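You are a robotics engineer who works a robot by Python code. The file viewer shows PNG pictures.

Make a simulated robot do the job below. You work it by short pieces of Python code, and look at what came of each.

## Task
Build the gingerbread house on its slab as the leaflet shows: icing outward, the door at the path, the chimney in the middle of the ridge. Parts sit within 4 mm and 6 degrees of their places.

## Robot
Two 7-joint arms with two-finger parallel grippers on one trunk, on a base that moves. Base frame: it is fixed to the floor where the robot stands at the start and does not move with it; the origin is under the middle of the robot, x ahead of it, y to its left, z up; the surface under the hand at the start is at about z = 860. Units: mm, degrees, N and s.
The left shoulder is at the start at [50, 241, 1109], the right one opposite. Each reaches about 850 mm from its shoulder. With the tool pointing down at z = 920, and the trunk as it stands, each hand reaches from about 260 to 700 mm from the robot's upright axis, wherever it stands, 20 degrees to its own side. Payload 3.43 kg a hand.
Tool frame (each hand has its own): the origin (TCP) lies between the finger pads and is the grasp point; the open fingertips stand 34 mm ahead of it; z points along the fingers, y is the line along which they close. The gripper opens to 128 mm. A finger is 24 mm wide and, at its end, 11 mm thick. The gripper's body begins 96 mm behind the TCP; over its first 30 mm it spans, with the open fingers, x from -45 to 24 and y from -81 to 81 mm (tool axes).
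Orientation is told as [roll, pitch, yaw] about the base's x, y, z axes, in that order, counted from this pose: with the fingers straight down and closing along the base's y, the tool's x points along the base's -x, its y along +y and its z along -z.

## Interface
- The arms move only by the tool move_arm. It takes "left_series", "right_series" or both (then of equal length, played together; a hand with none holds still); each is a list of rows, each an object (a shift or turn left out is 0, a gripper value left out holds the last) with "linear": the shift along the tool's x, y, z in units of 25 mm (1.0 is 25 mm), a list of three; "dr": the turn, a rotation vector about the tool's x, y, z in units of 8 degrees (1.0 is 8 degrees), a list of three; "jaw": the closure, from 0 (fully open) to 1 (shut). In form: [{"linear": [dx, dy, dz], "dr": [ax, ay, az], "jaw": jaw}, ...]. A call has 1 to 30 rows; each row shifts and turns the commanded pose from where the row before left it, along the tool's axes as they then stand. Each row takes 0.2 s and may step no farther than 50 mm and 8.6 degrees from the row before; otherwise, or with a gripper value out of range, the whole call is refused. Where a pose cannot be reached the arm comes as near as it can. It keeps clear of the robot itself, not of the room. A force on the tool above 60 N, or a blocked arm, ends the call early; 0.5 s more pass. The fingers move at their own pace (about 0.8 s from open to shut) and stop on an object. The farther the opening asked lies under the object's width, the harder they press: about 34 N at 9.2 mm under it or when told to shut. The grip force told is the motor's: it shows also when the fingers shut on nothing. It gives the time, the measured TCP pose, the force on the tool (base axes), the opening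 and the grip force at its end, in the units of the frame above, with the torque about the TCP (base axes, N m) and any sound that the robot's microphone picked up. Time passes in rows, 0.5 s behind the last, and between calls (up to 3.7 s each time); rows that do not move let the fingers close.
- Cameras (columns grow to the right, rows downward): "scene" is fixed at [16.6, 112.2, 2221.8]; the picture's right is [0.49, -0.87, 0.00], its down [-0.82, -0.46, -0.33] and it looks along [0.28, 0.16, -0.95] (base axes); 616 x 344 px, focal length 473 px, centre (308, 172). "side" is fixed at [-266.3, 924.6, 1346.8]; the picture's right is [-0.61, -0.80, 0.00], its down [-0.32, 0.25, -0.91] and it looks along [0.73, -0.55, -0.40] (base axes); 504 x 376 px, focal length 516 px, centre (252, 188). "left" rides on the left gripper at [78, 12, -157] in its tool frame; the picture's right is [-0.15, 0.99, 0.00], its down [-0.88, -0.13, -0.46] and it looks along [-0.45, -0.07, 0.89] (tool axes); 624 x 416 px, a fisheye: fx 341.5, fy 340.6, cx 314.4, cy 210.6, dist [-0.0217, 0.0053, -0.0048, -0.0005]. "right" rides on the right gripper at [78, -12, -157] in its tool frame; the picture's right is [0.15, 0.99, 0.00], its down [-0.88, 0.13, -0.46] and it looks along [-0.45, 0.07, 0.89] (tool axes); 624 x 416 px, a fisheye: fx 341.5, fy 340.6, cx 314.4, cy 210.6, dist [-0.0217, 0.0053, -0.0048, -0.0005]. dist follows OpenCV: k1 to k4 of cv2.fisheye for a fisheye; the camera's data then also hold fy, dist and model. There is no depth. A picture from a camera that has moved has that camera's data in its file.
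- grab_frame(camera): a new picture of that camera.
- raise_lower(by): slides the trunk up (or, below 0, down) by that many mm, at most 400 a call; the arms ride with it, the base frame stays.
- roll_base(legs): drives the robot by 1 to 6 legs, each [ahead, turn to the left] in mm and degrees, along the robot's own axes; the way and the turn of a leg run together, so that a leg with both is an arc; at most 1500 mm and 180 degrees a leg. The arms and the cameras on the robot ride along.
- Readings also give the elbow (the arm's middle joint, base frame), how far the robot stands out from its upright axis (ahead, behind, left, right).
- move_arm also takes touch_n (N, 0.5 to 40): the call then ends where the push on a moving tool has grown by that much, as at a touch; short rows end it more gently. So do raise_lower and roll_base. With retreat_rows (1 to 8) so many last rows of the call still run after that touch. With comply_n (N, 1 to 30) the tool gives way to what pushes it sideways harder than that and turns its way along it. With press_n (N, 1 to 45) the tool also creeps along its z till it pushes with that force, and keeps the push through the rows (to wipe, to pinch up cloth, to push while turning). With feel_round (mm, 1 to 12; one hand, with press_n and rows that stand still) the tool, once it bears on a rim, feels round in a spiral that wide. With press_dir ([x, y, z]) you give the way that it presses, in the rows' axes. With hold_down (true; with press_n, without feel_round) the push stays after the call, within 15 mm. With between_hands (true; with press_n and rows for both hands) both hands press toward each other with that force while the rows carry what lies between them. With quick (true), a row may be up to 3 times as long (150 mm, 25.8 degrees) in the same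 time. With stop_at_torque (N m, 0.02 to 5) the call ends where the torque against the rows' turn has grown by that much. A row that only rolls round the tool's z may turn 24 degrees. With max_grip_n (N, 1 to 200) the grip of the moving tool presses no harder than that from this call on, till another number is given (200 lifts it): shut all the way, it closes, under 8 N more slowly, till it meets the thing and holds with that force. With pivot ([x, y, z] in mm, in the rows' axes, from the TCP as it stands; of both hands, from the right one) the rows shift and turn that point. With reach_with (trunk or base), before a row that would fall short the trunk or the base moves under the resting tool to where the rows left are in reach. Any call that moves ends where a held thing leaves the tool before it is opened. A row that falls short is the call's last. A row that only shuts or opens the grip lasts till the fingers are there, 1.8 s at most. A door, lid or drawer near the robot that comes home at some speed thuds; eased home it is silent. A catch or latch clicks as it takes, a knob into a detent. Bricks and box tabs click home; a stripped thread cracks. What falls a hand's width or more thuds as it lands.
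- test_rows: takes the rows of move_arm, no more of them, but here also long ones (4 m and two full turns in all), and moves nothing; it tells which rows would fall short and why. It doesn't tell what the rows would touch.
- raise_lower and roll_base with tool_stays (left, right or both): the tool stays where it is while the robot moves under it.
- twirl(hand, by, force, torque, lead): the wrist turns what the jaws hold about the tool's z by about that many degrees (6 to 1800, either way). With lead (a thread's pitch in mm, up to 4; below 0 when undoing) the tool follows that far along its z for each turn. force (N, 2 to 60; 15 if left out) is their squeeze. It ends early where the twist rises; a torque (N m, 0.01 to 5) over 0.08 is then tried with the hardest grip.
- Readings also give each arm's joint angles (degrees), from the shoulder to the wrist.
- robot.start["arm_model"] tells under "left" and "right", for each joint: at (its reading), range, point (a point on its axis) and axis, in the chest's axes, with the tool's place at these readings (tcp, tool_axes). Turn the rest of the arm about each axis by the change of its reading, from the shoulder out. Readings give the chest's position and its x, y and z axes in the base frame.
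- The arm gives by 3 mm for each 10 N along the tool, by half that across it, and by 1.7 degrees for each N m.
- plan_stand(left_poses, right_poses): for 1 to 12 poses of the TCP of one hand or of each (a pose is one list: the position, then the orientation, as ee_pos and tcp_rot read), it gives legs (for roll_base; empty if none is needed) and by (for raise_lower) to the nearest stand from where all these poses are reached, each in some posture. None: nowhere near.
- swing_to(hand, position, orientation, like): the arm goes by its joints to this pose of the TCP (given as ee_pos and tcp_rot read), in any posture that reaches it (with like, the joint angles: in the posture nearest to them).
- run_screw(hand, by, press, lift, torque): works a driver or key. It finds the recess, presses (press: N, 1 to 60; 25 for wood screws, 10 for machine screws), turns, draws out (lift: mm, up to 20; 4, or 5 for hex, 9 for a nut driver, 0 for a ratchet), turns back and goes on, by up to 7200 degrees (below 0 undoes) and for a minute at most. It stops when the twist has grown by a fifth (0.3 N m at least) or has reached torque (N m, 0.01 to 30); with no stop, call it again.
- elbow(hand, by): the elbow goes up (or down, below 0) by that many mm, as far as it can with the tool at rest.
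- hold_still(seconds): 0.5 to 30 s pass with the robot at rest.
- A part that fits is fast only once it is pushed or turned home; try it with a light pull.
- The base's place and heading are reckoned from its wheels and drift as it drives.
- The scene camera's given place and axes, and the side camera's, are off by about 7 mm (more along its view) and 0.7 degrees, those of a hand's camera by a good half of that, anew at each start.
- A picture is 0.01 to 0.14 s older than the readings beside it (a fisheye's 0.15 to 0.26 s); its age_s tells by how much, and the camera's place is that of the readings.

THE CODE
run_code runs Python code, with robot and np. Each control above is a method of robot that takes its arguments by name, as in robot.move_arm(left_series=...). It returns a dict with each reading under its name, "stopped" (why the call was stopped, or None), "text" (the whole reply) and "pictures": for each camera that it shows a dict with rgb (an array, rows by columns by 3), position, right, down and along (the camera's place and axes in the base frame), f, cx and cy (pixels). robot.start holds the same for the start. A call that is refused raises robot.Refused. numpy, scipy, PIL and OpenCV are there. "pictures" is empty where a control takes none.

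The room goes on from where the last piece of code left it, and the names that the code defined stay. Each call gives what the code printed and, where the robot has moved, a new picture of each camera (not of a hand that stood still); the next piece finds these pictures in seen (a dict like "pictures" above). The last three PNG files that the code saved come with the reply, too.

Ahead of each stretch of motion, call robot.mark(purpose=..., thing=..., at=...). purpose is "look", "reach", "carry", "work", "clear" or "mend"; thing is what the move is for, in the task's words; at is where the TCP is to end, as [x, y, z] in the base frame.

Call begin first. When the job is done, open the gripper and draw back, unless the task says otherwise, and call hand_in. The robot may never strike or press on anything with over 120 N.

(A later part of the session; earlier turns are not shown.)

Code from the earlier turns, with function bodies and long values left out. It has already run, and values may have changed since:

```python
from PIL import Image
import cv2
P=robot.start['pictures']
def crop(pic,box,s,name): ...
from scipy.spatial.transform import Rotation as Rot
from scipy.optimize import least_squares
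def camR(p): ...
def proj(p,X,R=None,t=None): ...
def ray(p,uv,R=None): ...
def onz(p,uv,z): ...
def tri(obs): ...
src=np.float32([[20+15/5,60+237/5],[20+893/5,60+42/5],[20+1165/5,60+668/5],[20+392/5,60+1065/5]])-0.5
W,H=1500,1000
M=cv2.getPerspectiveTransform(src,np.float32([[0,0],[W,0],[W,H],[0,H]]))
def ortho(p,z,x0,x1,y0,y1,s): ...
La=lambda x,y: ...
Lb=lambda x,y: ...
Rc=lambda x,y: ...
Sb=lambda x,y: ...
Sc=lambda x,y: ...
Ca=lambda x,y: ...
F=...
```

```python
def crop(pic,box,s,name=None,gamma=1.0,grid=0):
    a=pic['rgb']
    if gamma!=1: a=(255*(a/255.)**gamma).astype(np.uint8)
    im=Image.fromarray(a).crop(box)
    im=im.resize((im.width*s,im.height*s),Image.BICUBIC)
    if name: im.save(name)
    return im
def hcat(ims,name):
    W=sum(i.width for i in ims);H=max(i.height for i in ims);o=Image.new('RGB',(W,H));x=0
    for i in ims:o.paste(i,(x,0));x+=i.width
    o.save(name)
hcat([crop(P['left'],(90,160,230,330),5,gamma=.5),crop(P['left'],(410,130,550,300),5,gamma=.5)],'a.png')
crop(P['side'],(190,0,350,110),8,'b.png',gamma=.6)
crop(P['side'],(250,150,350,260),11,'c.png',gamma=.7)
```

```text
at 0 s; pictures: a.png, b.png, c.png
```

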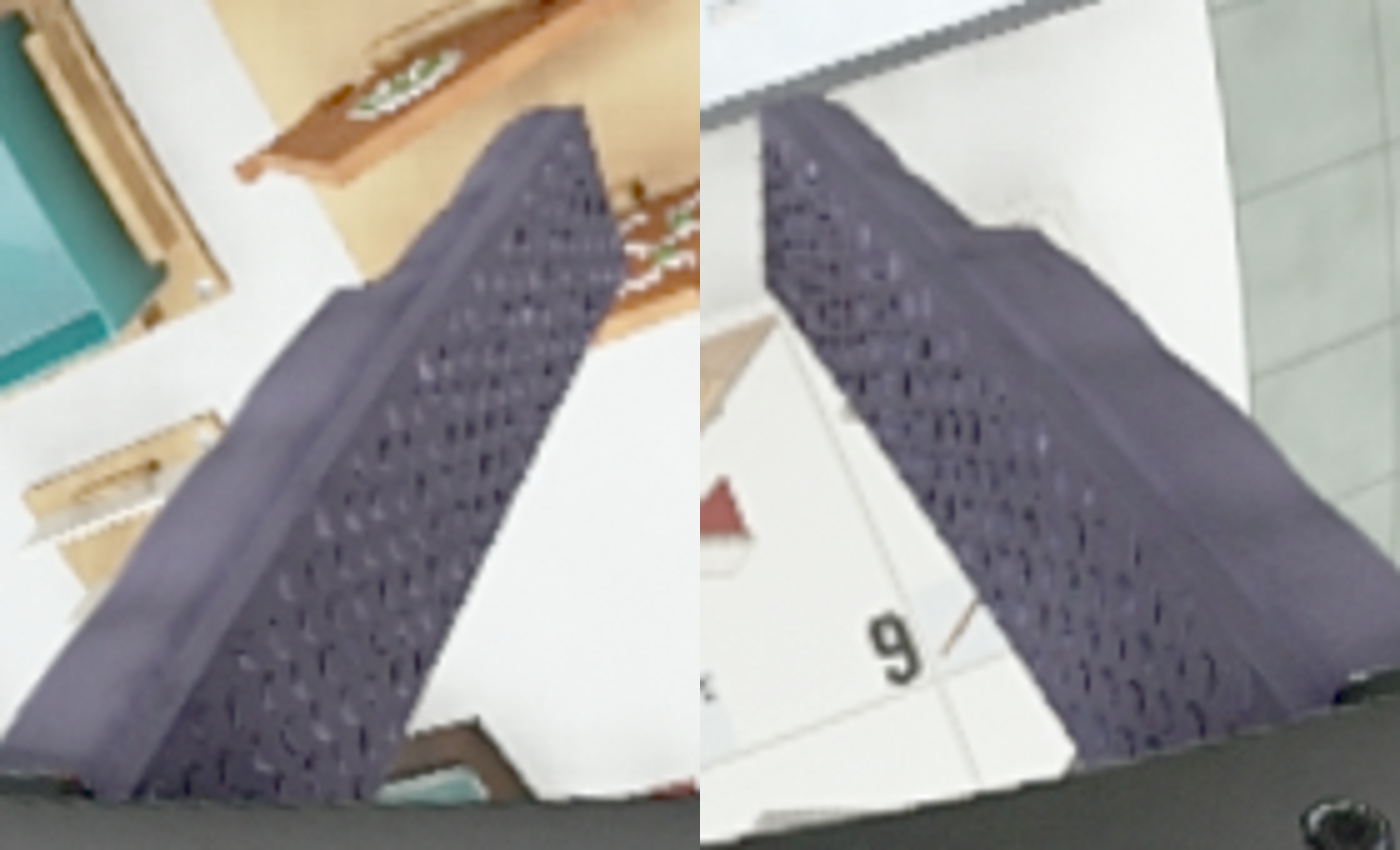

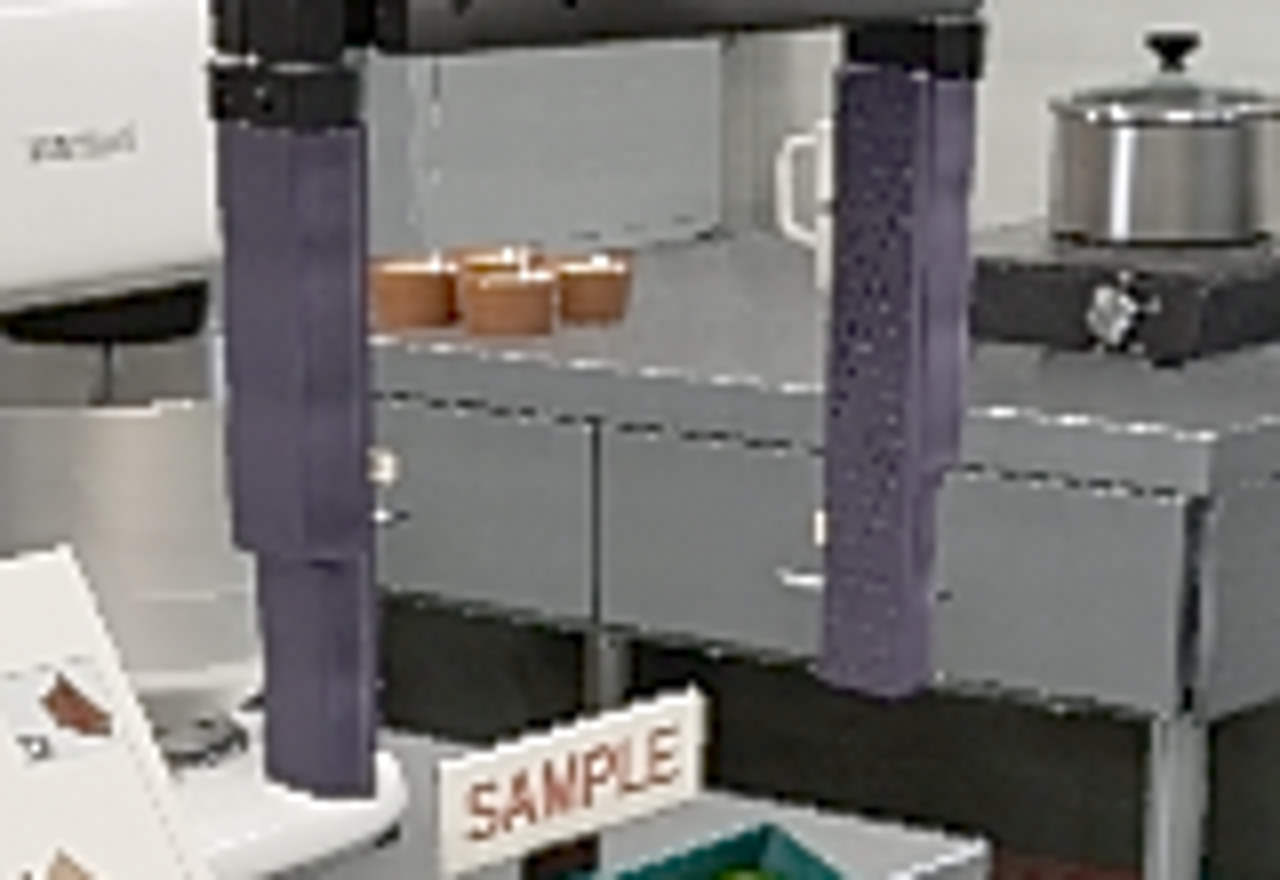

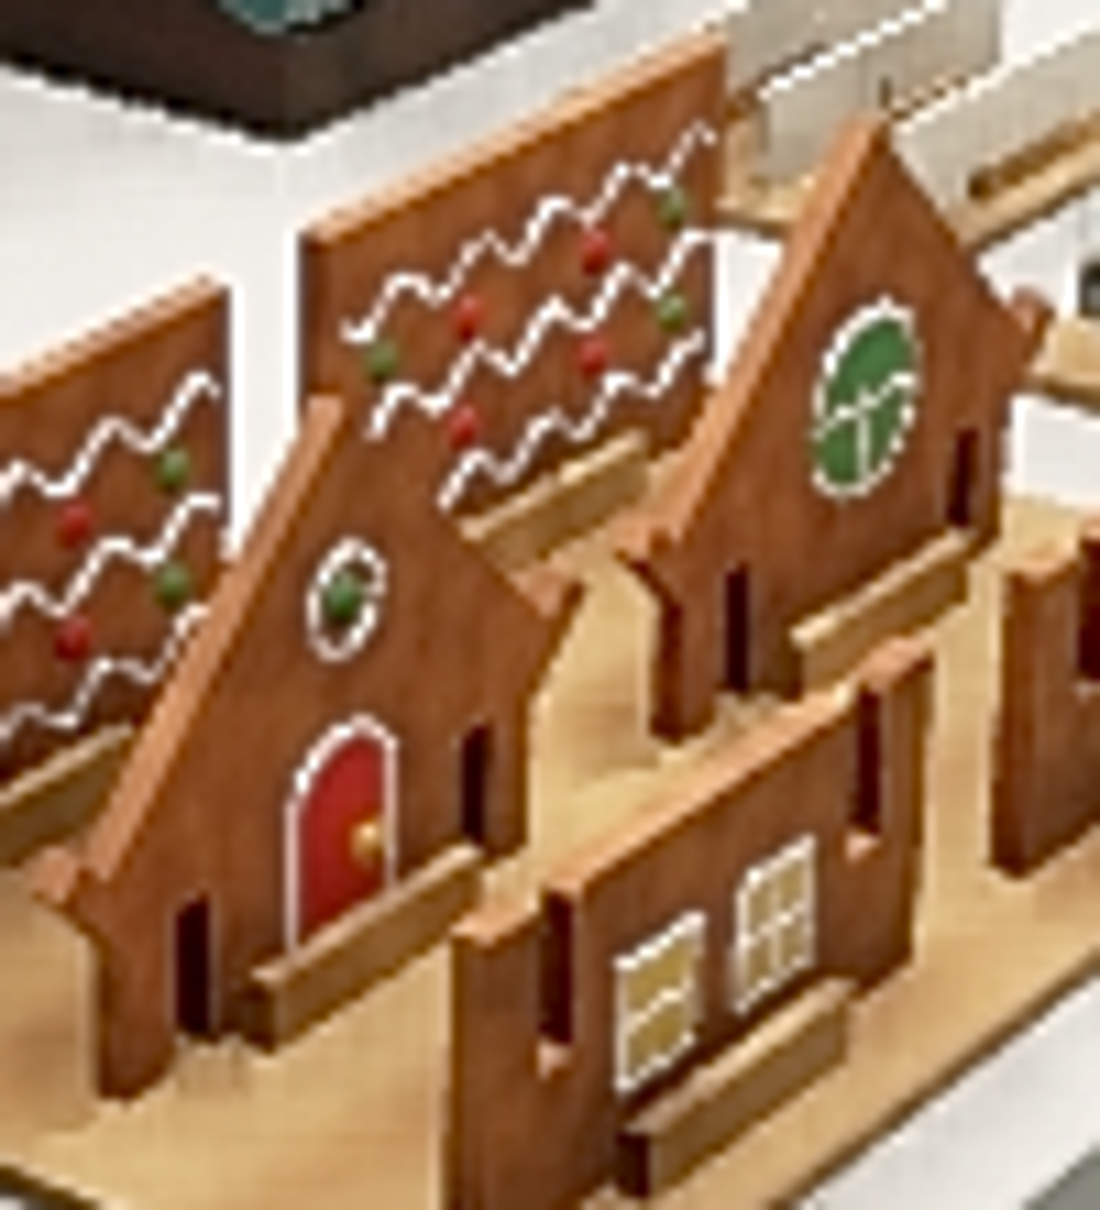

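```python
R0=np.diag([-1.,1,-1])
def toolR(rpy): return Rot.from_euler('xyz',rpy,degrees=True).as_matrix()@R0
def rpy_of(R): return Rot.from_matrix(R@R0.T).as_euler('xyz',degrees=True)
st=robot.start
TL=(toolR(st['left_tcp_rot']),np.array(st['left_ee_pos'])); TR=(toolR(st['right_tcp_rot']),np.array(st['right_ee_pos']))
print(st['left_ee_pos'],st['left_tcp_rot'])
tips=np.array([[12,-64,34],[-12,-64,34],[12,64,34],[-12,64,34.]])
print(proj(P['left'],tips@TL[0].T+TL[1])); print(proj(P['right'],tips@TR[0].T+TR[1])); print((proj(P['side'],tips@TL[0].T+TL[1])-[190,0])*8)
print(TL[0].T@(P['left']['position']-TL[1]), TL[0].T@camR(P['left']))
print(TR[0].T@(P['right']['position']-TR[1]))
hcat([crop(P['left'],(185,170,225,230),14,gamma=.6),crop(P['left'],(410,140,450,200),14,gamma=.6)],'a.png')
hcat([crop(P['right'],(185,135,225,195),14,gamma=.6),crop(P['right'],(405,165,445,225),14,gamma=.6)],'b.png')
hcat([crop(P['scene'],(275,110,315,165),14,gamma=.6),crop(P['scene'],(365,180,405,235),14,gamma=.6)],'c.png')
```

```text
[352.8, 415.0, 1189.8] [0.1, 0.0, 0.0]
[[209.51 178.04]
 [219.22 211.95]
 [417.37 149.58]
 [418.44 185.95]]
[[209.96 149.18]
 [208.89 185.46]
 [417.35 177.7 ]
 [407.69 211.58]]
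[[931.23 706.76]
 [851.96 685.67]
 [422.27 801.19]
 [347.16 776.08]]
[  76.8    11.87 -156.58] [[-0.14 -0.88 -0.45]
 [ 0.99 -0.13 -0.07]
 [ 0.   -0.46  0.89]]
[  76.8   -11.05 -157.16]
at 0 s; pictures: a.png, b.png, c.png
```

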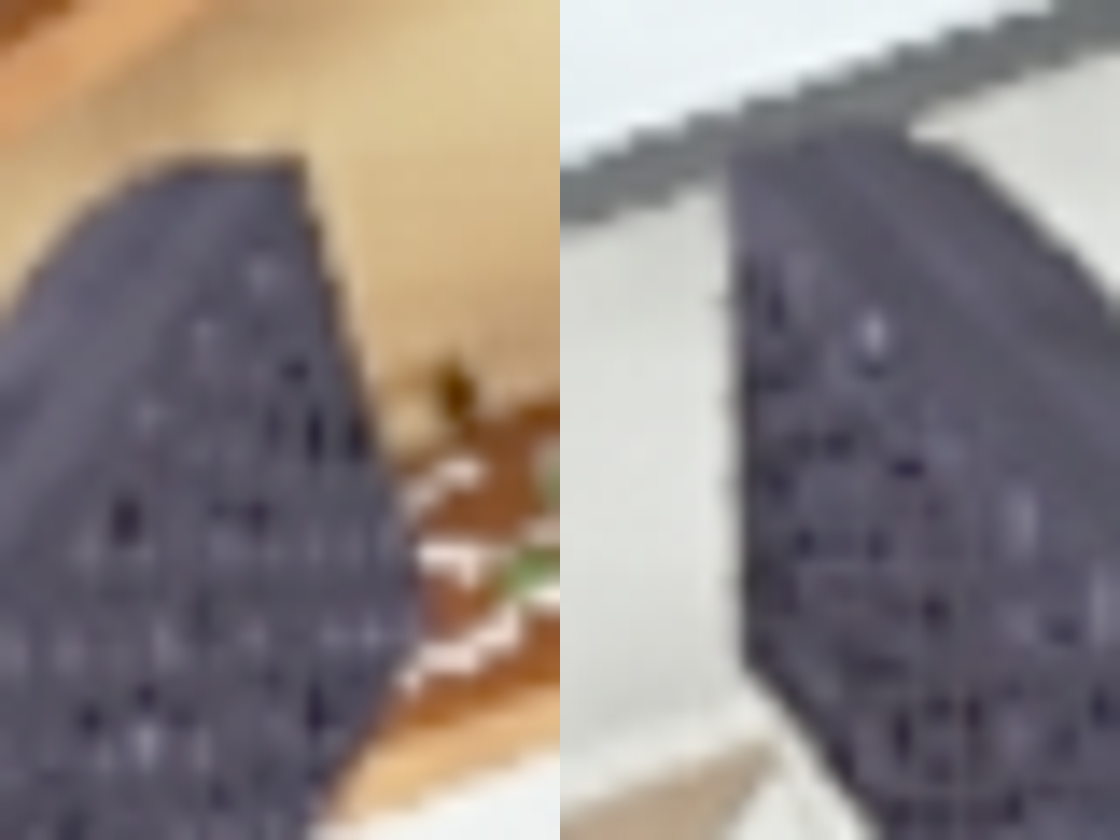

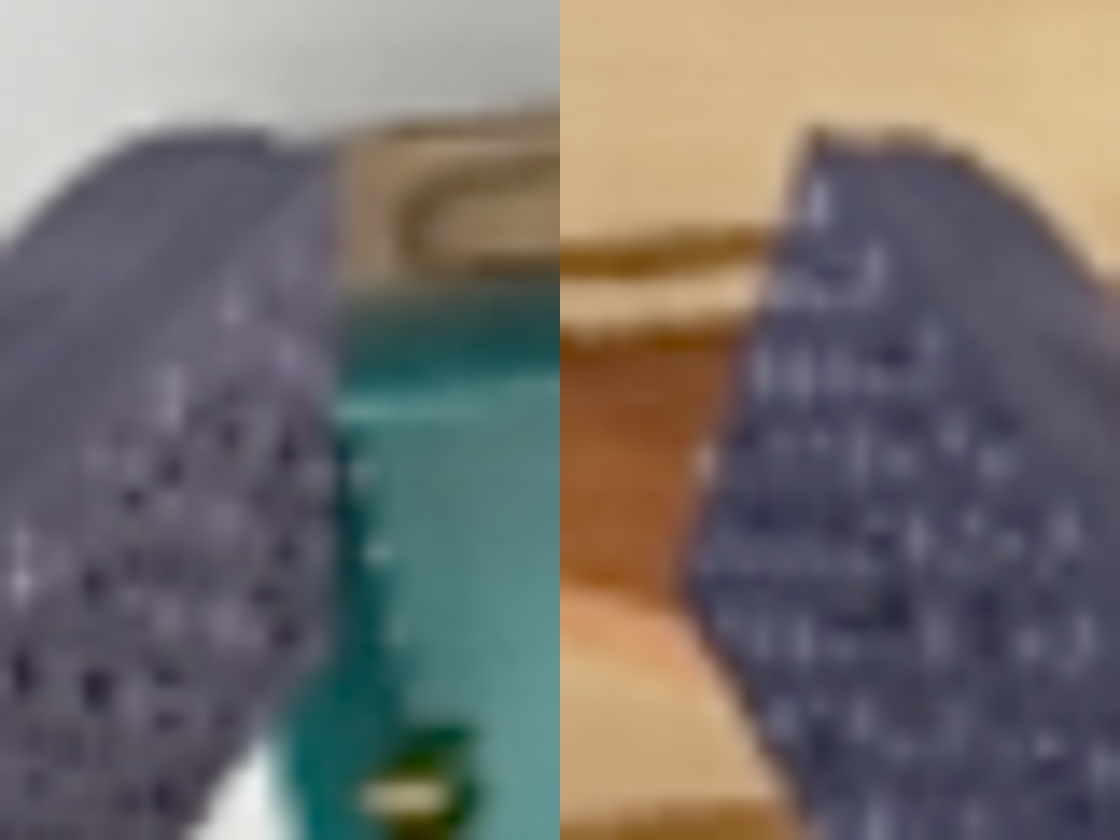

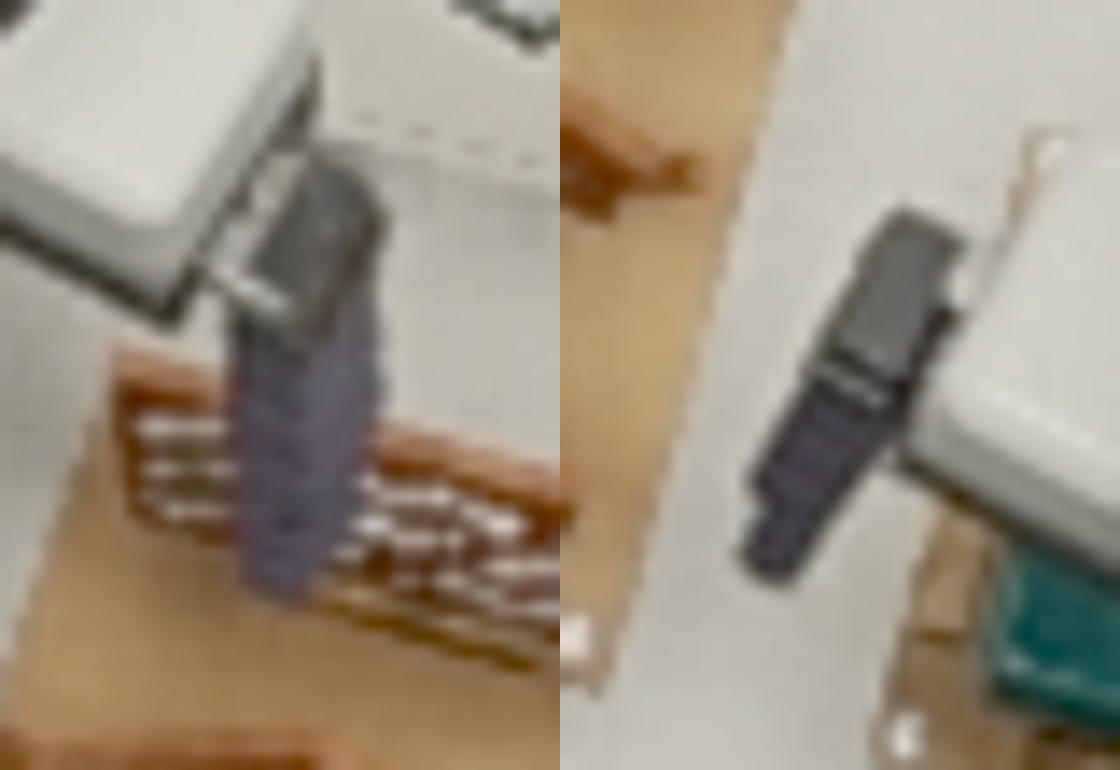

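```python
def W_(T,p): return T[0]@np.array(p,float)+T[1]
anch=[('left',W_(TL,[12,-64,34]),(185+303/14,170+157/14),.7),('left',W_(TL,[-12,-64,34]),(185+432/14,170+628/14),1.),
('left',W_(TL,[12,64,34]),(410+168/14,140+148/14),.7),('left',W_(TL,[-12,64,34]),(410+183/14,140+662/14),.7),
('right',W_(TR,[12,-64,34]),(185+338/14,135+145/14),.7),('right',W_(TR,[-12,-64,34]),(185+330/14,135+655/14),.7),
('right',W_(TR,[12,64,34]),(405+246/14,165+135/14),.7),('right',W_(TR,[-12,64,34]),(405+113/14,165+590/14),.7),
('side',W_(TL,[-12,-64,34]),(190+818/8,678/8),.7),('side',W_(TL,[12,-64,34]),(190+895/8,700/8),1.),('side',W_(TL,[12,64,34]),(190+378/8,793/8),.7),
('scene',W_(TR,[12,69.5,34]),(365+203/14,180+575/14),.7),('scene',W_(TL,[12,-69.5,34]),(275+268/14,110+600/14),.7)]
cams=['left','right','side','scene']; keys=list(F)
X0=np.array([tri([(P[c],uv) for c,uv in F[k].items()])[0] for k in keys])
def corr(p,d):
    q=dict(p);R=camR(p);Rn=R@Rot.from_rotvec(np.radians(d[3:6])).as_matrix()
    q['position']=np.array(p['position'])+R@d[:3];q['right'],q['down'],q['along']=Rn.T;return q
def res(x):
    C={c:corr(P[c],x[6*i:6*i+6]) for i,c in enumerate(cams)};X=x[24:].reshape(-1,3);r=[]
    for j,k in enumerate(keys):
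        for c,uv in F[k].items(): r+=list((proj(C[c],X[j])[0]-uv)/.4)
    for c,Xw,uv,s in anch: r+=list((proj(C[c],Xw)[0]-uv)/s)
    for i,c in enumerate(cams):
        s=[3,3,3,.3,.3,.3] if i<2 else [6,6,10,.6,.6,.6]
        r+=list(x[6*i:6*i+6]/s)
    return np.array(r)
sol=least_squares(res,np.r_[np.zeros(24),X0.ravel()],loss='soft_l1')
D={c:sol.x[6*i:6*i+6] for i,c in enumerate(cams)};print(D)
C={c:corr(P[c],D[c]) for c in cams}
for j,k in enumerate(keys):
    X=sol.x[24+3*j:27+3*j];print(k,X,np.array([proj(C[c],X)[0]-uv for c,uv in F[k].items()]).ravel())
for c,Xw,uv,s in anch: print(c,proj(C[c],Xw)[0]-uv)
```

```text
{'left': array([-0.84, -1.73,  6.54,  0.02,  0.04,  0.11]), 'right': array([-1.19,  1.58,  5.85, -0.08, -0.13,  0.37]), 'side': array([ 1.89, -3.31,  3.23, -0.33,  0.34,  0.19]), 'scene': array([-7.71,  4.19, -4.25, -0.76, -0.08, -0.48])}
candy1 [248.54 558.51 874.77] [ 0.04 -0.05 -0.18 -0.26 -0.19 -0.16  0.04  0.04]
candy2 [260.24 561.19 874.74] [ 0.11  0.03 -0.14 -0.32 -0.06 -0.12  0.03 -0.  ]
candy3 [271.79 563.85 874.68] [ 0.07  0.04 -0.13 -0.31 -0.09 -0.13 -0.    0.03]
screwNL [272.93 412.14 865.26] [-0.15 -0.12 -0.02  0.28  0.07  0.11 -0.17 -0.21]
screwNR [340.52 110.48 865.85] [ 0.02  0.24  0.1  -0.14  0.14  0.08  0.06 -0.1 ]
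screwFL [448.55 452.12 862.26] [0.26 0.19 0.64 0.1 ]
slabNR [254.61 446.9  870.98] [-0.45 -0.08  0.49  1.13 -0.01  0.43  0.06  0.  ]
slabFR [457.42 494.49 870.72] [ 0.55 -0.05 -0.27  0.04  0.14 -0.11  0.14  0.24]
slabFL [409.93 707.31 869.26] [0.03 0.03 0.04 0.02]
doorApex [376.81 362.56 969.66] [-0.1  -0.04  0.1   0.22  0.03  0.21]
backApex [412.29 202.85 970.97] [ 0.06 -0.21 -0.67 -0.3   0.48  0.53]
roofLtopL [434.97 444.1  949.63] [-0.12 -0.04  0.16  0.3   0.03  0.22]
roofLtopR [463.92 312.9  950.19] [-0.09  0.23  0.02  0.13 -0.53  0.16]
roofRtopL [472.57 283.98 948.43] [-0.33 -0.09 -0.23  0.09 -0.15 -0.38]
roofRtopR [500.62 152.88 949.48] [ 0.03 -0.3  -0.09 -0.15  0.21 -0.26]
left [ 0.63 -1.03]
left [1.6  0.18]
left [-0.25 -0.03]
left [-0.4   0.68]
right [ 0.25 -0.37]
right [-0.08  0.64]
right [-0.08 -1.52]
right [-0.36  0.89]
side [-0.08 -0.59]
side [ 0.23 -0.68]
side [ 0.87 -0.13]
scene [-0.4   0.58]
scene [-0.37 -0.29]
at 0 s; pictures: none, as the robot has not moved
```

```python
from PIL import ImageDraw
yaw=12.55
U=np.array([np.cos(np.radians(yaw)),np.sin(np.radians(yaw)),0]);V=np.array([-U[1],U[0],0]);Z=np.array([0,0,1.])
B=np.c_[U,V,Z]
for j,k in enumerate(keys): print(k,sol.x[24+3*j:27+3*j]@B)
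def plane(p,O,a,b,ar,br,s,step=10,gamma=.7,lines=False):
    # picture columns go ar[0]->ar[1] along a, rows br[0]->br[1] along b
    n=int(abs(ar[1]-ar[0])*s);m=int(abs(br[1]-br[0])*s)
    A_,B_=np.meshgrid(ar[0]+(np.arange(n)+.5)/s*np.sign(ar[1]-ar[0]),br[0]+(np.arange(m)+.5)/s*np.sign(br[1]-br[0]))
    X=O+A_.reshape(-1,1)*a+B_.reshape(-1,1)*b
    uv=(proj(p,X)-.5).astype(np.float32)
    im=cv2.remap(p['rgb'],uv[:,0].reshape(m,n),uv[:,1].reshape(m,n),cv2.INTER_CUBIC)
    im=Image.fromarray((255*(im/255.)**gamma).astype(np.uint8));d=ImageDraw.Draw(im)
    av=np.arange(np.ceil(min(ar)/step)*step,max(ar),step);bv=np.arange(np.ceil(min(br)/step)*step,max(br),step)
    for x in av:
        px=abs(x-ar[0])*s;d.text((px-8,0),f'{x:.0f}',fill=(0,0,255))
        for y in bv:
            py=abs(y-br[0])*s;d.line([px-2,py,px+2,py],fill=(0,200,255));d.line([px,py-2,px,py+2],fill=(0,200,255))
    for y in bv: d.text((0,abs(y-br[0])*s-5),f'{y:.0f}',fill=(0,0,255))
    return im
plane(C['side'],443*U,V,Z,(360,30),(985,850),4.6).save('a.png')
plane(C['right'],443*U,V,Z,(360,30),(985,850),4.6).save('b.png')
plane(C['left'],876*Z,V,U,(610,370),(575,335),5).save('c.png')
```

```text
candy1 [363.96 491.16 874.77]
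candy2 [375.96 491.23 874.74]
candy3 [387.81 491.32 874.68]
screwNL [355.96 342.99 865.26]
screwNR [356.39  33.85 865.85]
screwFL [536.07 343.85 862.26]
slabNR [345.64 380.9  870.98]
slabFR [553.94 383.28 870.72]
slabFL [553.82 601.34 869.26]
doorApex [446.59 272.02 969.66]
backApex [446.51 108.41 970.97]
roofLtopL [521.08 338.98 949.63]
roofLtopR [520.82 204.62 950.19]
roofRtopL [522.98 174.51 948.43]
roofRtopR [521.88  40.45 949.48]
at 0 s; pictures: a.png, b.png, c.png
```

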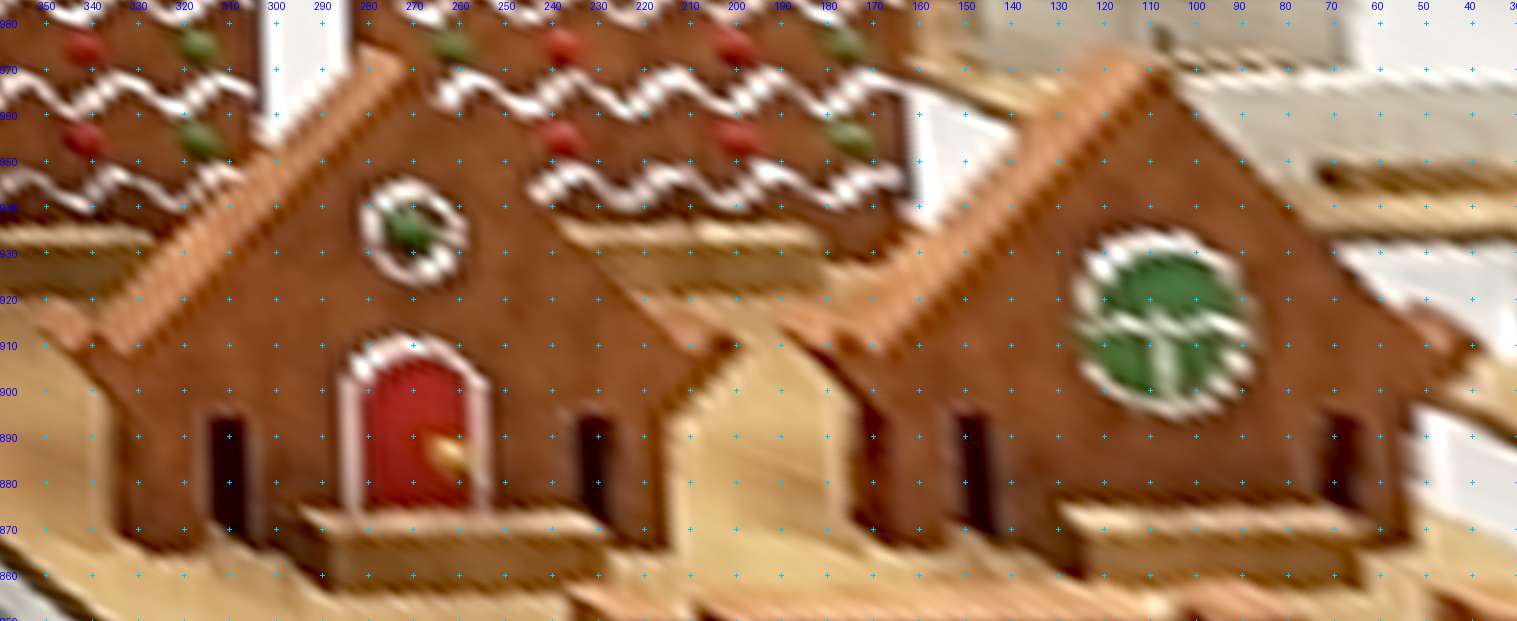

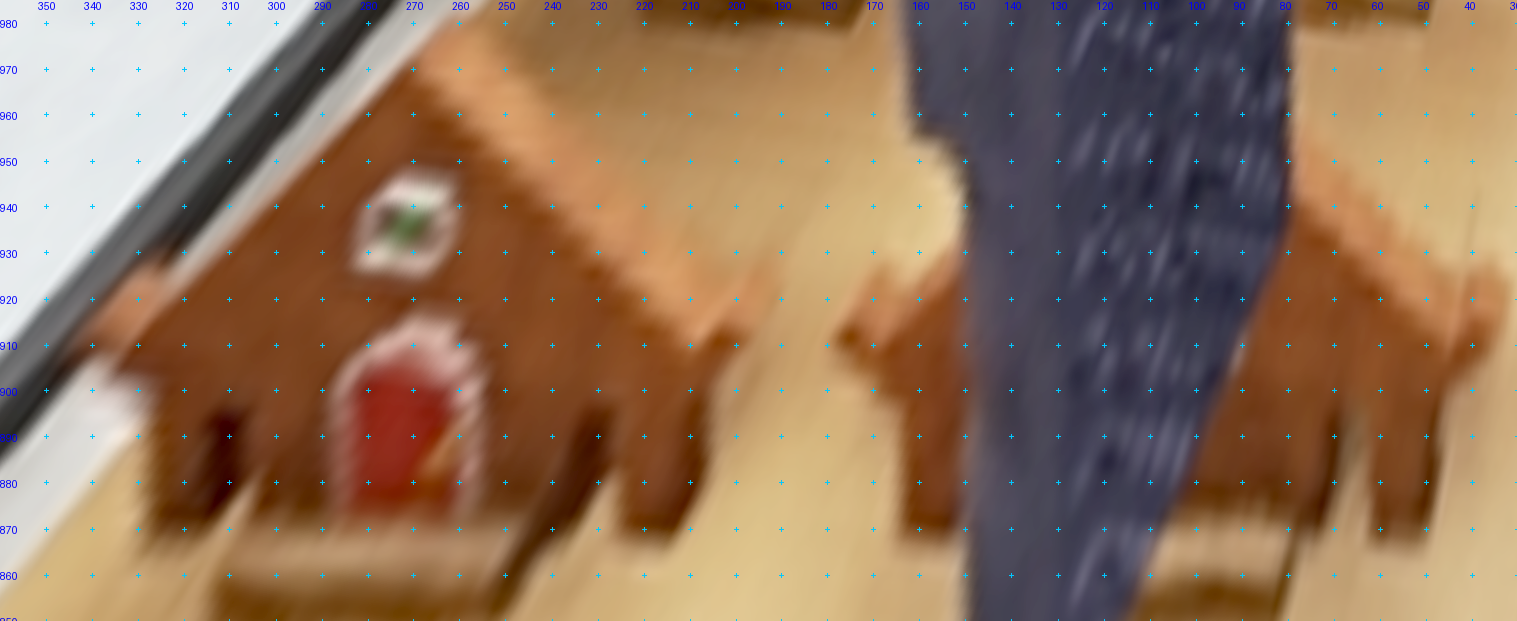

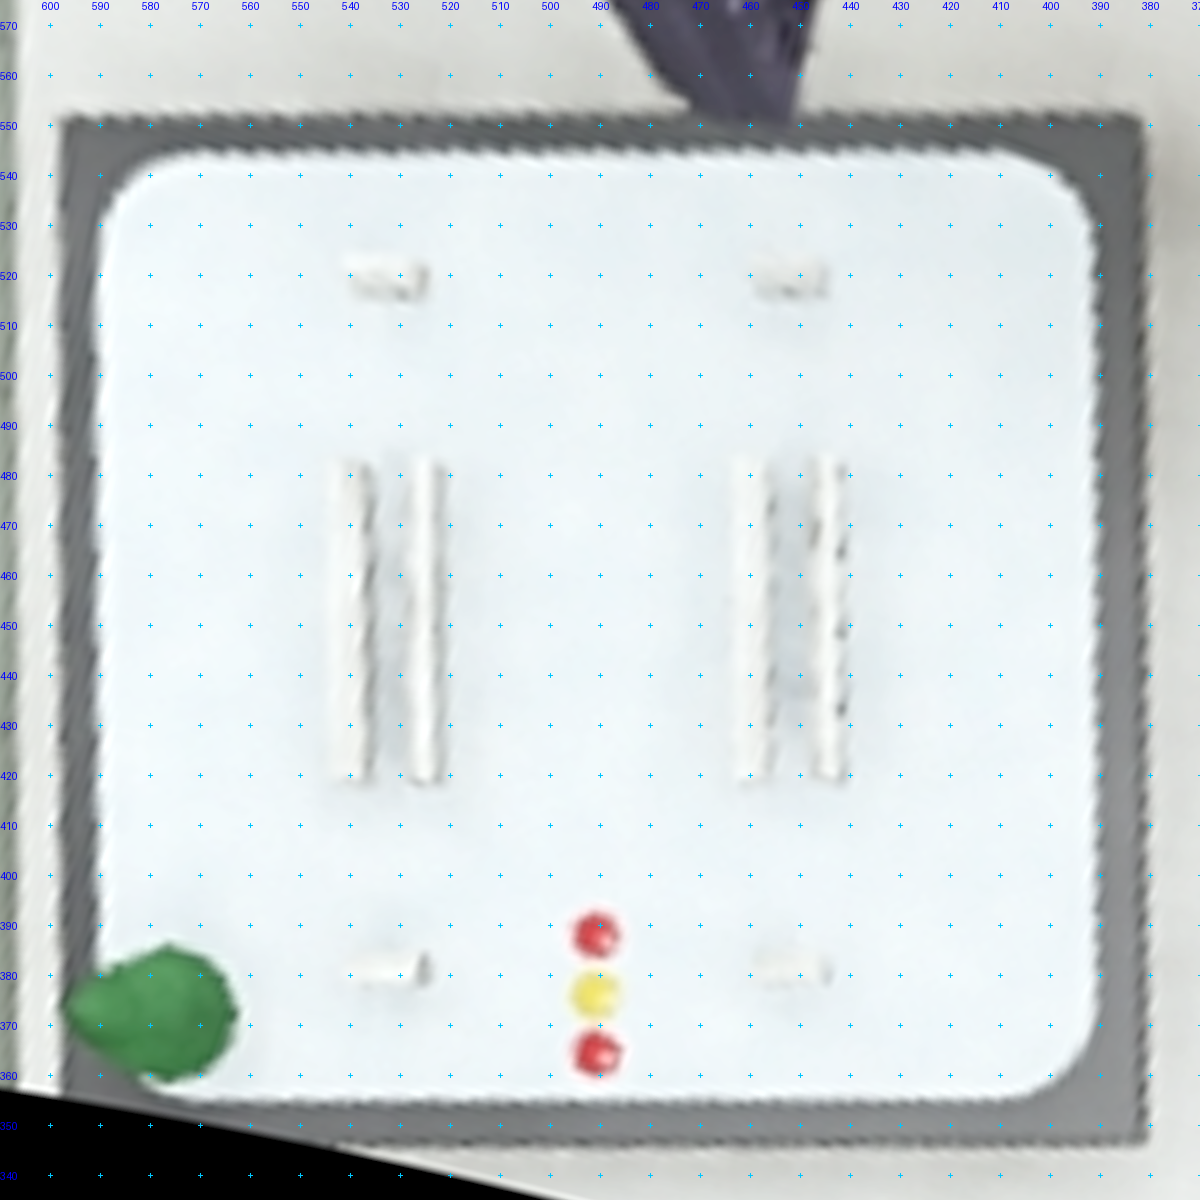

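```python
def vcat(ims,name):
    H=sum(i.height for i in ims);W=max(i.width for i in ims);o=Image.new('RGB',(W,H));y=0
    for i in ims:o.paste(i,(0,y));y+=i.height
    o.save(name)
vcat([plane(C['side'],371*U,V,Z,(360,30),(940,850),4.6),plane(C['right'],371*U,V,Z,(360,30),(950,850),4.6)],'a.png')
vcat([plane(C['side'],518.5*U,V,Z,(360,30),(965,850),4.6),plane(C['right'],518.5*U,V,Z,(360,30),(965,850),4.6)],'b.png')
vcat([plane(C['left'],923*Z,V,U,(360,30),(400,350),4.6),plane(C['right'],923*Z,V,U,(360,30),(400,350),4.6),plane(C['side'],923*Z,V,U,(360,30),(400,350),4.6),plane(C['left'],950*Z,V,U,(360,30),(540,490),4.6)],'c.png')
```

```text
at 0 s; pictures: a.png, b.png, c.png
```

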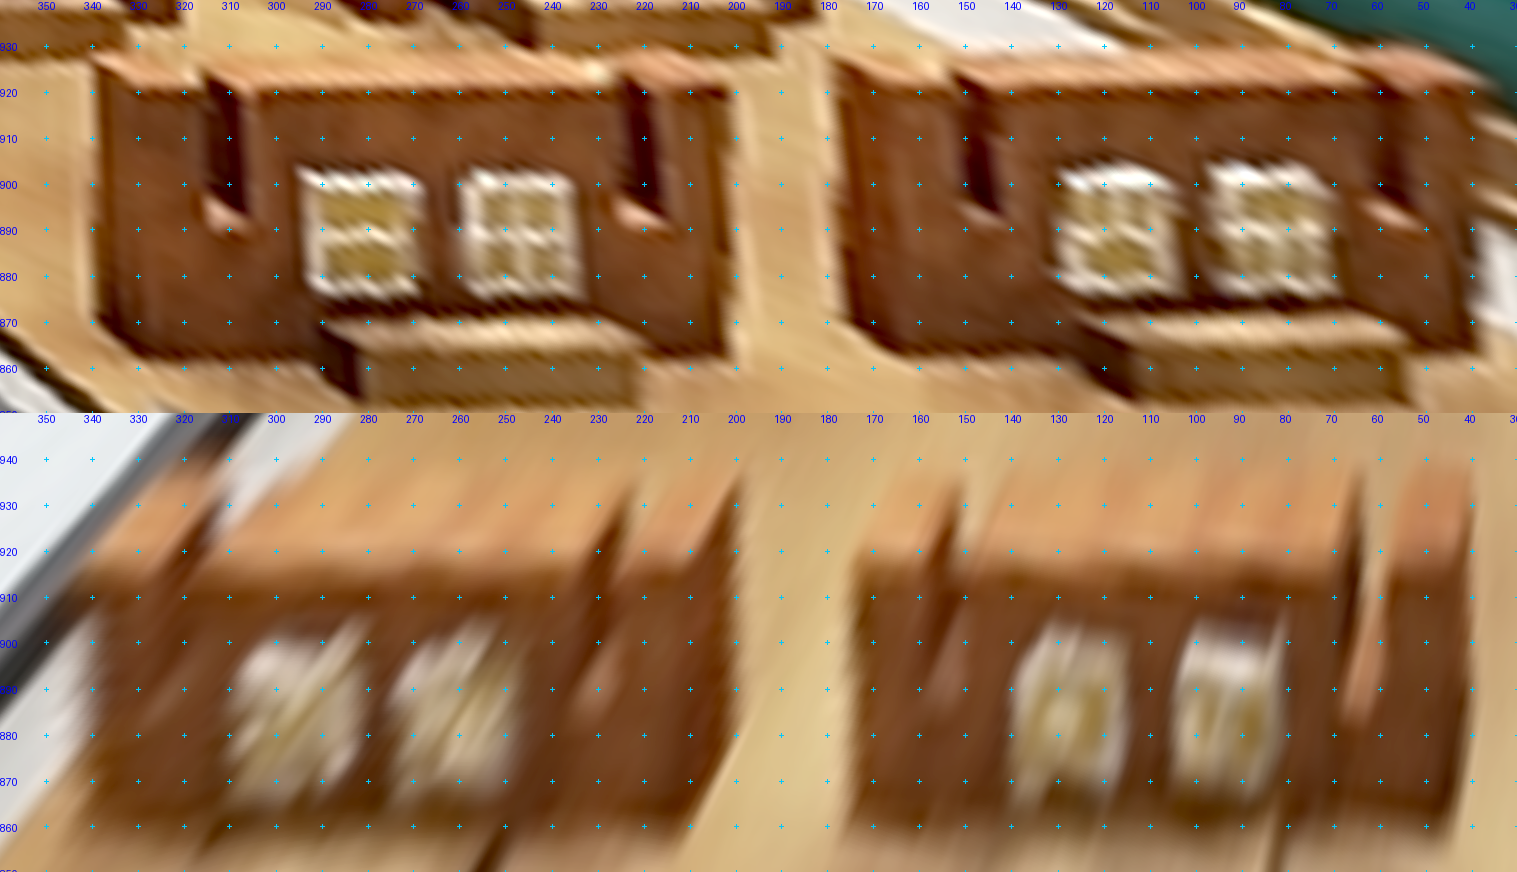

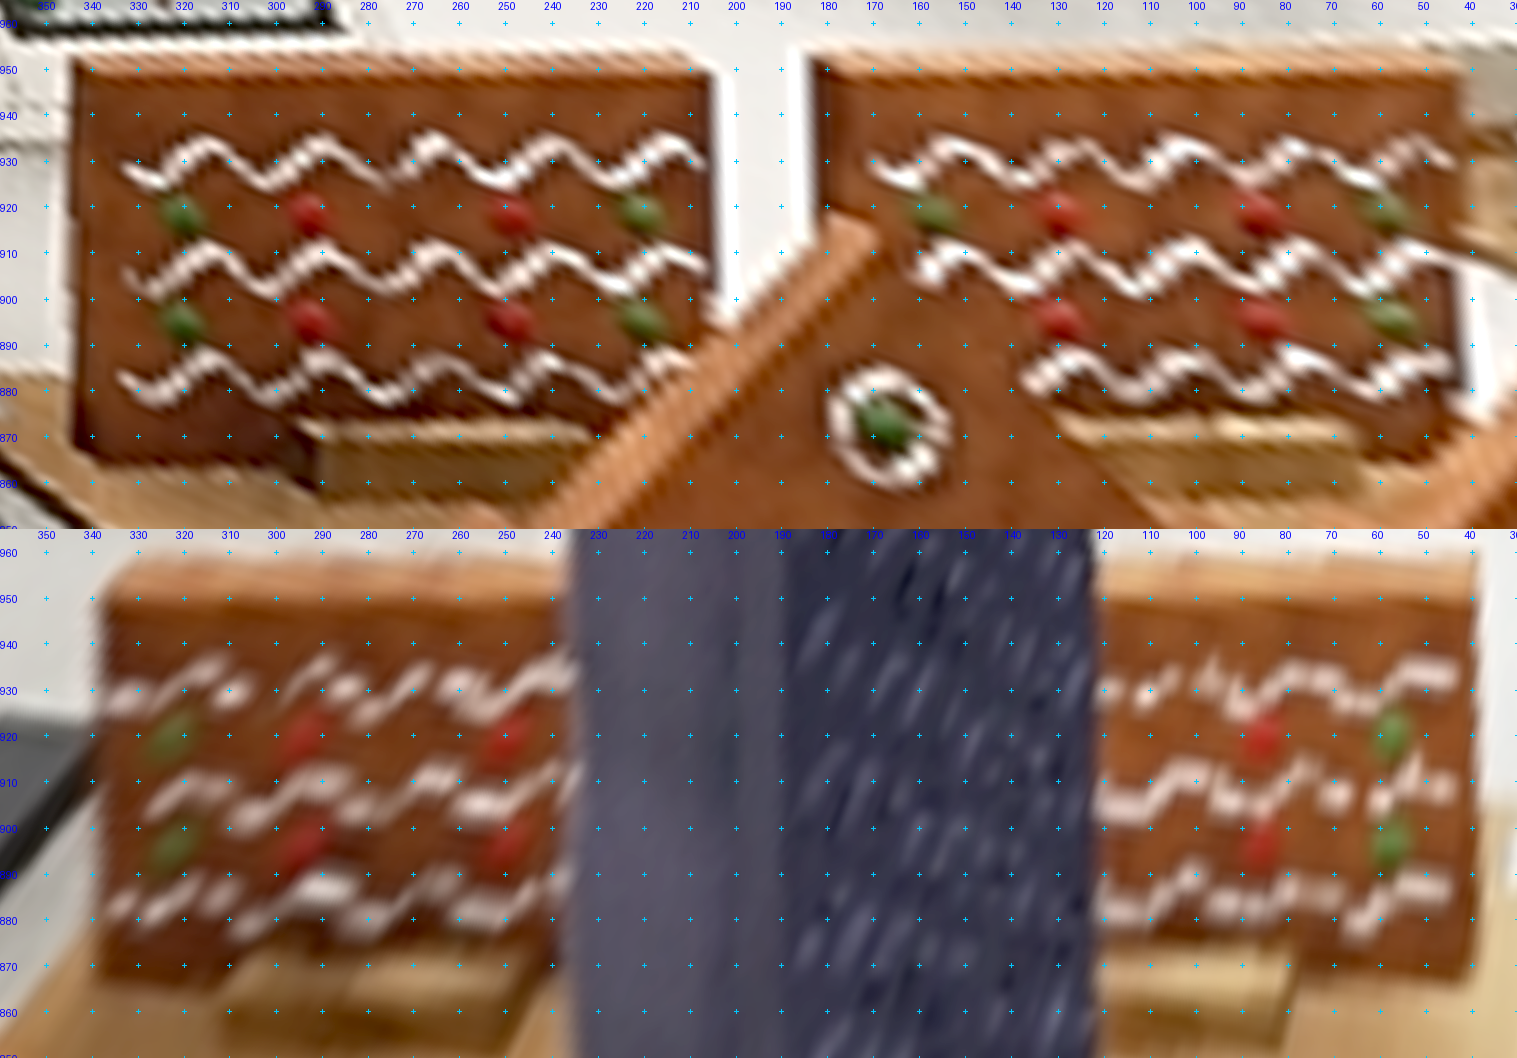

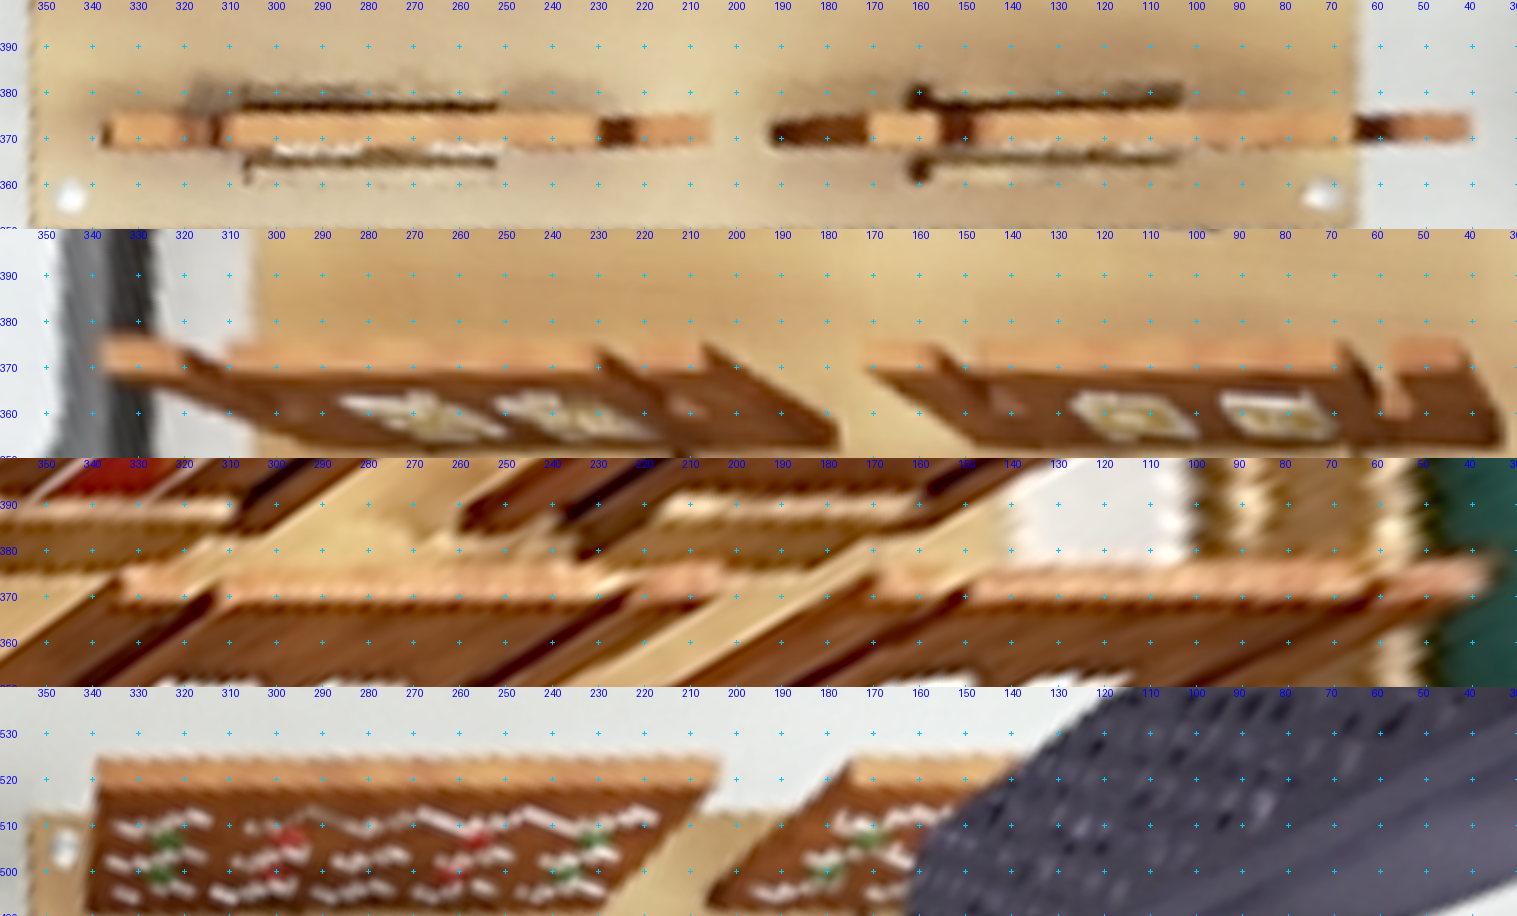

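```python
X,r=tri([(C['side'],Sb(292,104)),(C['scene'],(370+483/12,60+470/12))]);print(X@B,r)
for uv in [(449,385),(553,408),(514,553),(412,527)]: print(onz(C['scene'],(370+uv[0]/12,60+uv[1]/12),X[2])@B)
for uv in [(385,595),(482,618)]: print(onz(C['scene'],(370+uv[0]/12,60+uv[1]/12),860)@B)
crop(P['side'],(220,135,260,175),20,'a.png',gamma=.8)
def Rax(ax,deg): return Rot.from_rotvec(np.radians(deg)*np.array(ax,float)).as_matrix()
def TP(u,v,z): return B@np.array([u,v,z],float)
def Ry(a): return toolR([0,0,yaw+a])
def rows_from(poses,jaws=None):
    rows=[]
    for i in range(1,len(poses)):
        (p0,Ra),(p1,Rb)=poses[i-1],poses[i]
        r={'linear':[float(x) for x in Ra.T@(p1-p0)/25],'dr':[float(x) for x in np.degrees(Rot.from_matrix(Ra.T@Rb).as_rotvec())/8]}
        if jaws is not None and jaws[i-1] is not None: r['jaw']=float(jaws[i-1])
        rows.append(r)
    return rows
cur=(TL[1],TL[0])
seq=[cur,(TP(372,271,990),Ry(90)),(TP(372,271,930),Ry(90)),(TP(372,271,1000),Ry(90)),(TP(450,531,1000),Ry(0)),(TP(450,531,940),Ry(0)),(TP(450,531,1020),Ry(0)),
(TP(372,106,1020),Ry(-90)),(TP(372,106,930),Ry(-90)),(TP(372,106,1040),Ry(-90)),(TP(450,451,1040),Ry(0)),(TP(450,451,940),Ry(0)),(TP(450,451,1030),Ry(0)),
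(TP(447,106,1030),Ry(-90)),(TP(447,106,960),Ry(-90)),(TP(447,106,1080),Ry(-90)),(TP(447,300,1080),Ry(0)),(TP(495,491,1060),Ry(90)),(TP(495,491,970),Ry(90)),(TP(495,491,1040),Ry(90)),(TP(447,271,1040),Ry(90)),(TP(447,271,960),Ry(90)),(TP(447,271,1050),Ry(90)),(TP(405,491,1050),Ry(90)),(TP(405,491,970),Ry(90))]
print(robot.test_rows(left_series=rows_from(seq))['text'])
RR=Rax(U,-45)@Ry(0); print(B.T@RR)
seq=[cur,(TP(522,107,1020),Ry(-90)),(TP(522,107,950),Ry(-90)),(TP(522,107,1060),Ry(-90)),(TP(450,400,1060),Ry(0)),(TP(450,491,1020),RR),(TP(450,491,985),RR),(TP(450,541,1035),RR)]
print(robot.test_rows(left_series=rows_from(seq))['text'])
Rg=Rax(U,30)@Ry(90); RL=Rax(U,45)@Rax(Z,-90)@Rg;print(B.T@Rg,B.T@RL)
seq=[cur,(TP(522,160,1000),Rg),(TP(522,195,935),Rg),(TP(522,195,1060),Rg),(TP(365,500,1060),RL),(TP(365,500,970),RL)]
print(robot.test_rows(left_series=rows_from(seq))['text'])
for a in (0,90,-90):
    seq=[cur,(X+[0,0,100],Ry(a)),(X+[0,0,10],Ry(a))]
    print(robot.test_rows(left_series=rows_from(seq))['text'])
```

```text
[776.17   7.86 896.53] [array([-0.05, -0.02]), array([0.01, 0.04])]
[797.68  22.15 896.53]
[799.27  -5.32 896.53]
[755.49  -5.29 896.53]
[754.84  21.65 896.53]
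[753.15  21.28 860.  ]
[754.3   -4.83 860.  ]
every row is in reach
[[-1.   -0.    0.  ]
 [-0.    0.71 -0.71]
 [ 0.   -0.71 -0.71]]
left hand would fall short: row 7 (row 7: joint 5, 6 at its end (1 is at the shoulder); short by 11.0 mm and 0.0 degrees; the last pose is in reach with the trunk moved by 50.0 mm; with reach_with the robot looks for a place from which the rows are in reach)
[[-0.   -1.    0.  ]
 [-0.87  0.    0.5 ]
 [-0.5   0.   -0.87]] [[-0.87 -0.    0.5 ]
 [ 0.35  0.71  0.61]
 [-0.35  0.71 -0.61]]
left hand would fall short: row 1, 4, 5 (row 1: joint 1, 2, 6 at its end (1 is at the shoulder); short by 11.0 mm and 4.0 degrees; the last pose is in reach with the trunk moved by -150.0 mm; with reach_with the robot looks for a place from which the rows are in reach)
left hand would fall short: row 1, 2 (row 1: joint 1, 2 at its end (1 is at the shoulder); short by 251.0 mm and 6.0 degrees; no clear posture reaches the last pose from here; it does with the base 200.0 mm ahead and 0.0 to the left; with reach_with the robot looks for a place from which the rows are in reach)
left hand would fall short: row 1, 2 (row 1: joint 1, 2 at its end (1 is at the shoulder); short by 248.0 mm and 50.0 degrees; no clear posture reaches the last pose from here; it does with the base 200.0 mm ahead and 0.0 to the left; with reach_with the robot looks for a place from which the rows are in reach)
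left hand would fall short: row 1, 2 (row 1: joint 1, 2 at its end (1 is at the shoulder); short by 251.0 mm and 38.0 degrees; no clear posture reaches the last pose from here; it does with the base 200.0 mm ahead and 0.0 to the left; with reach_with the robot looks for a place from which the rows are in reach)
at 0 s; pictures: scene, side, a.png
```

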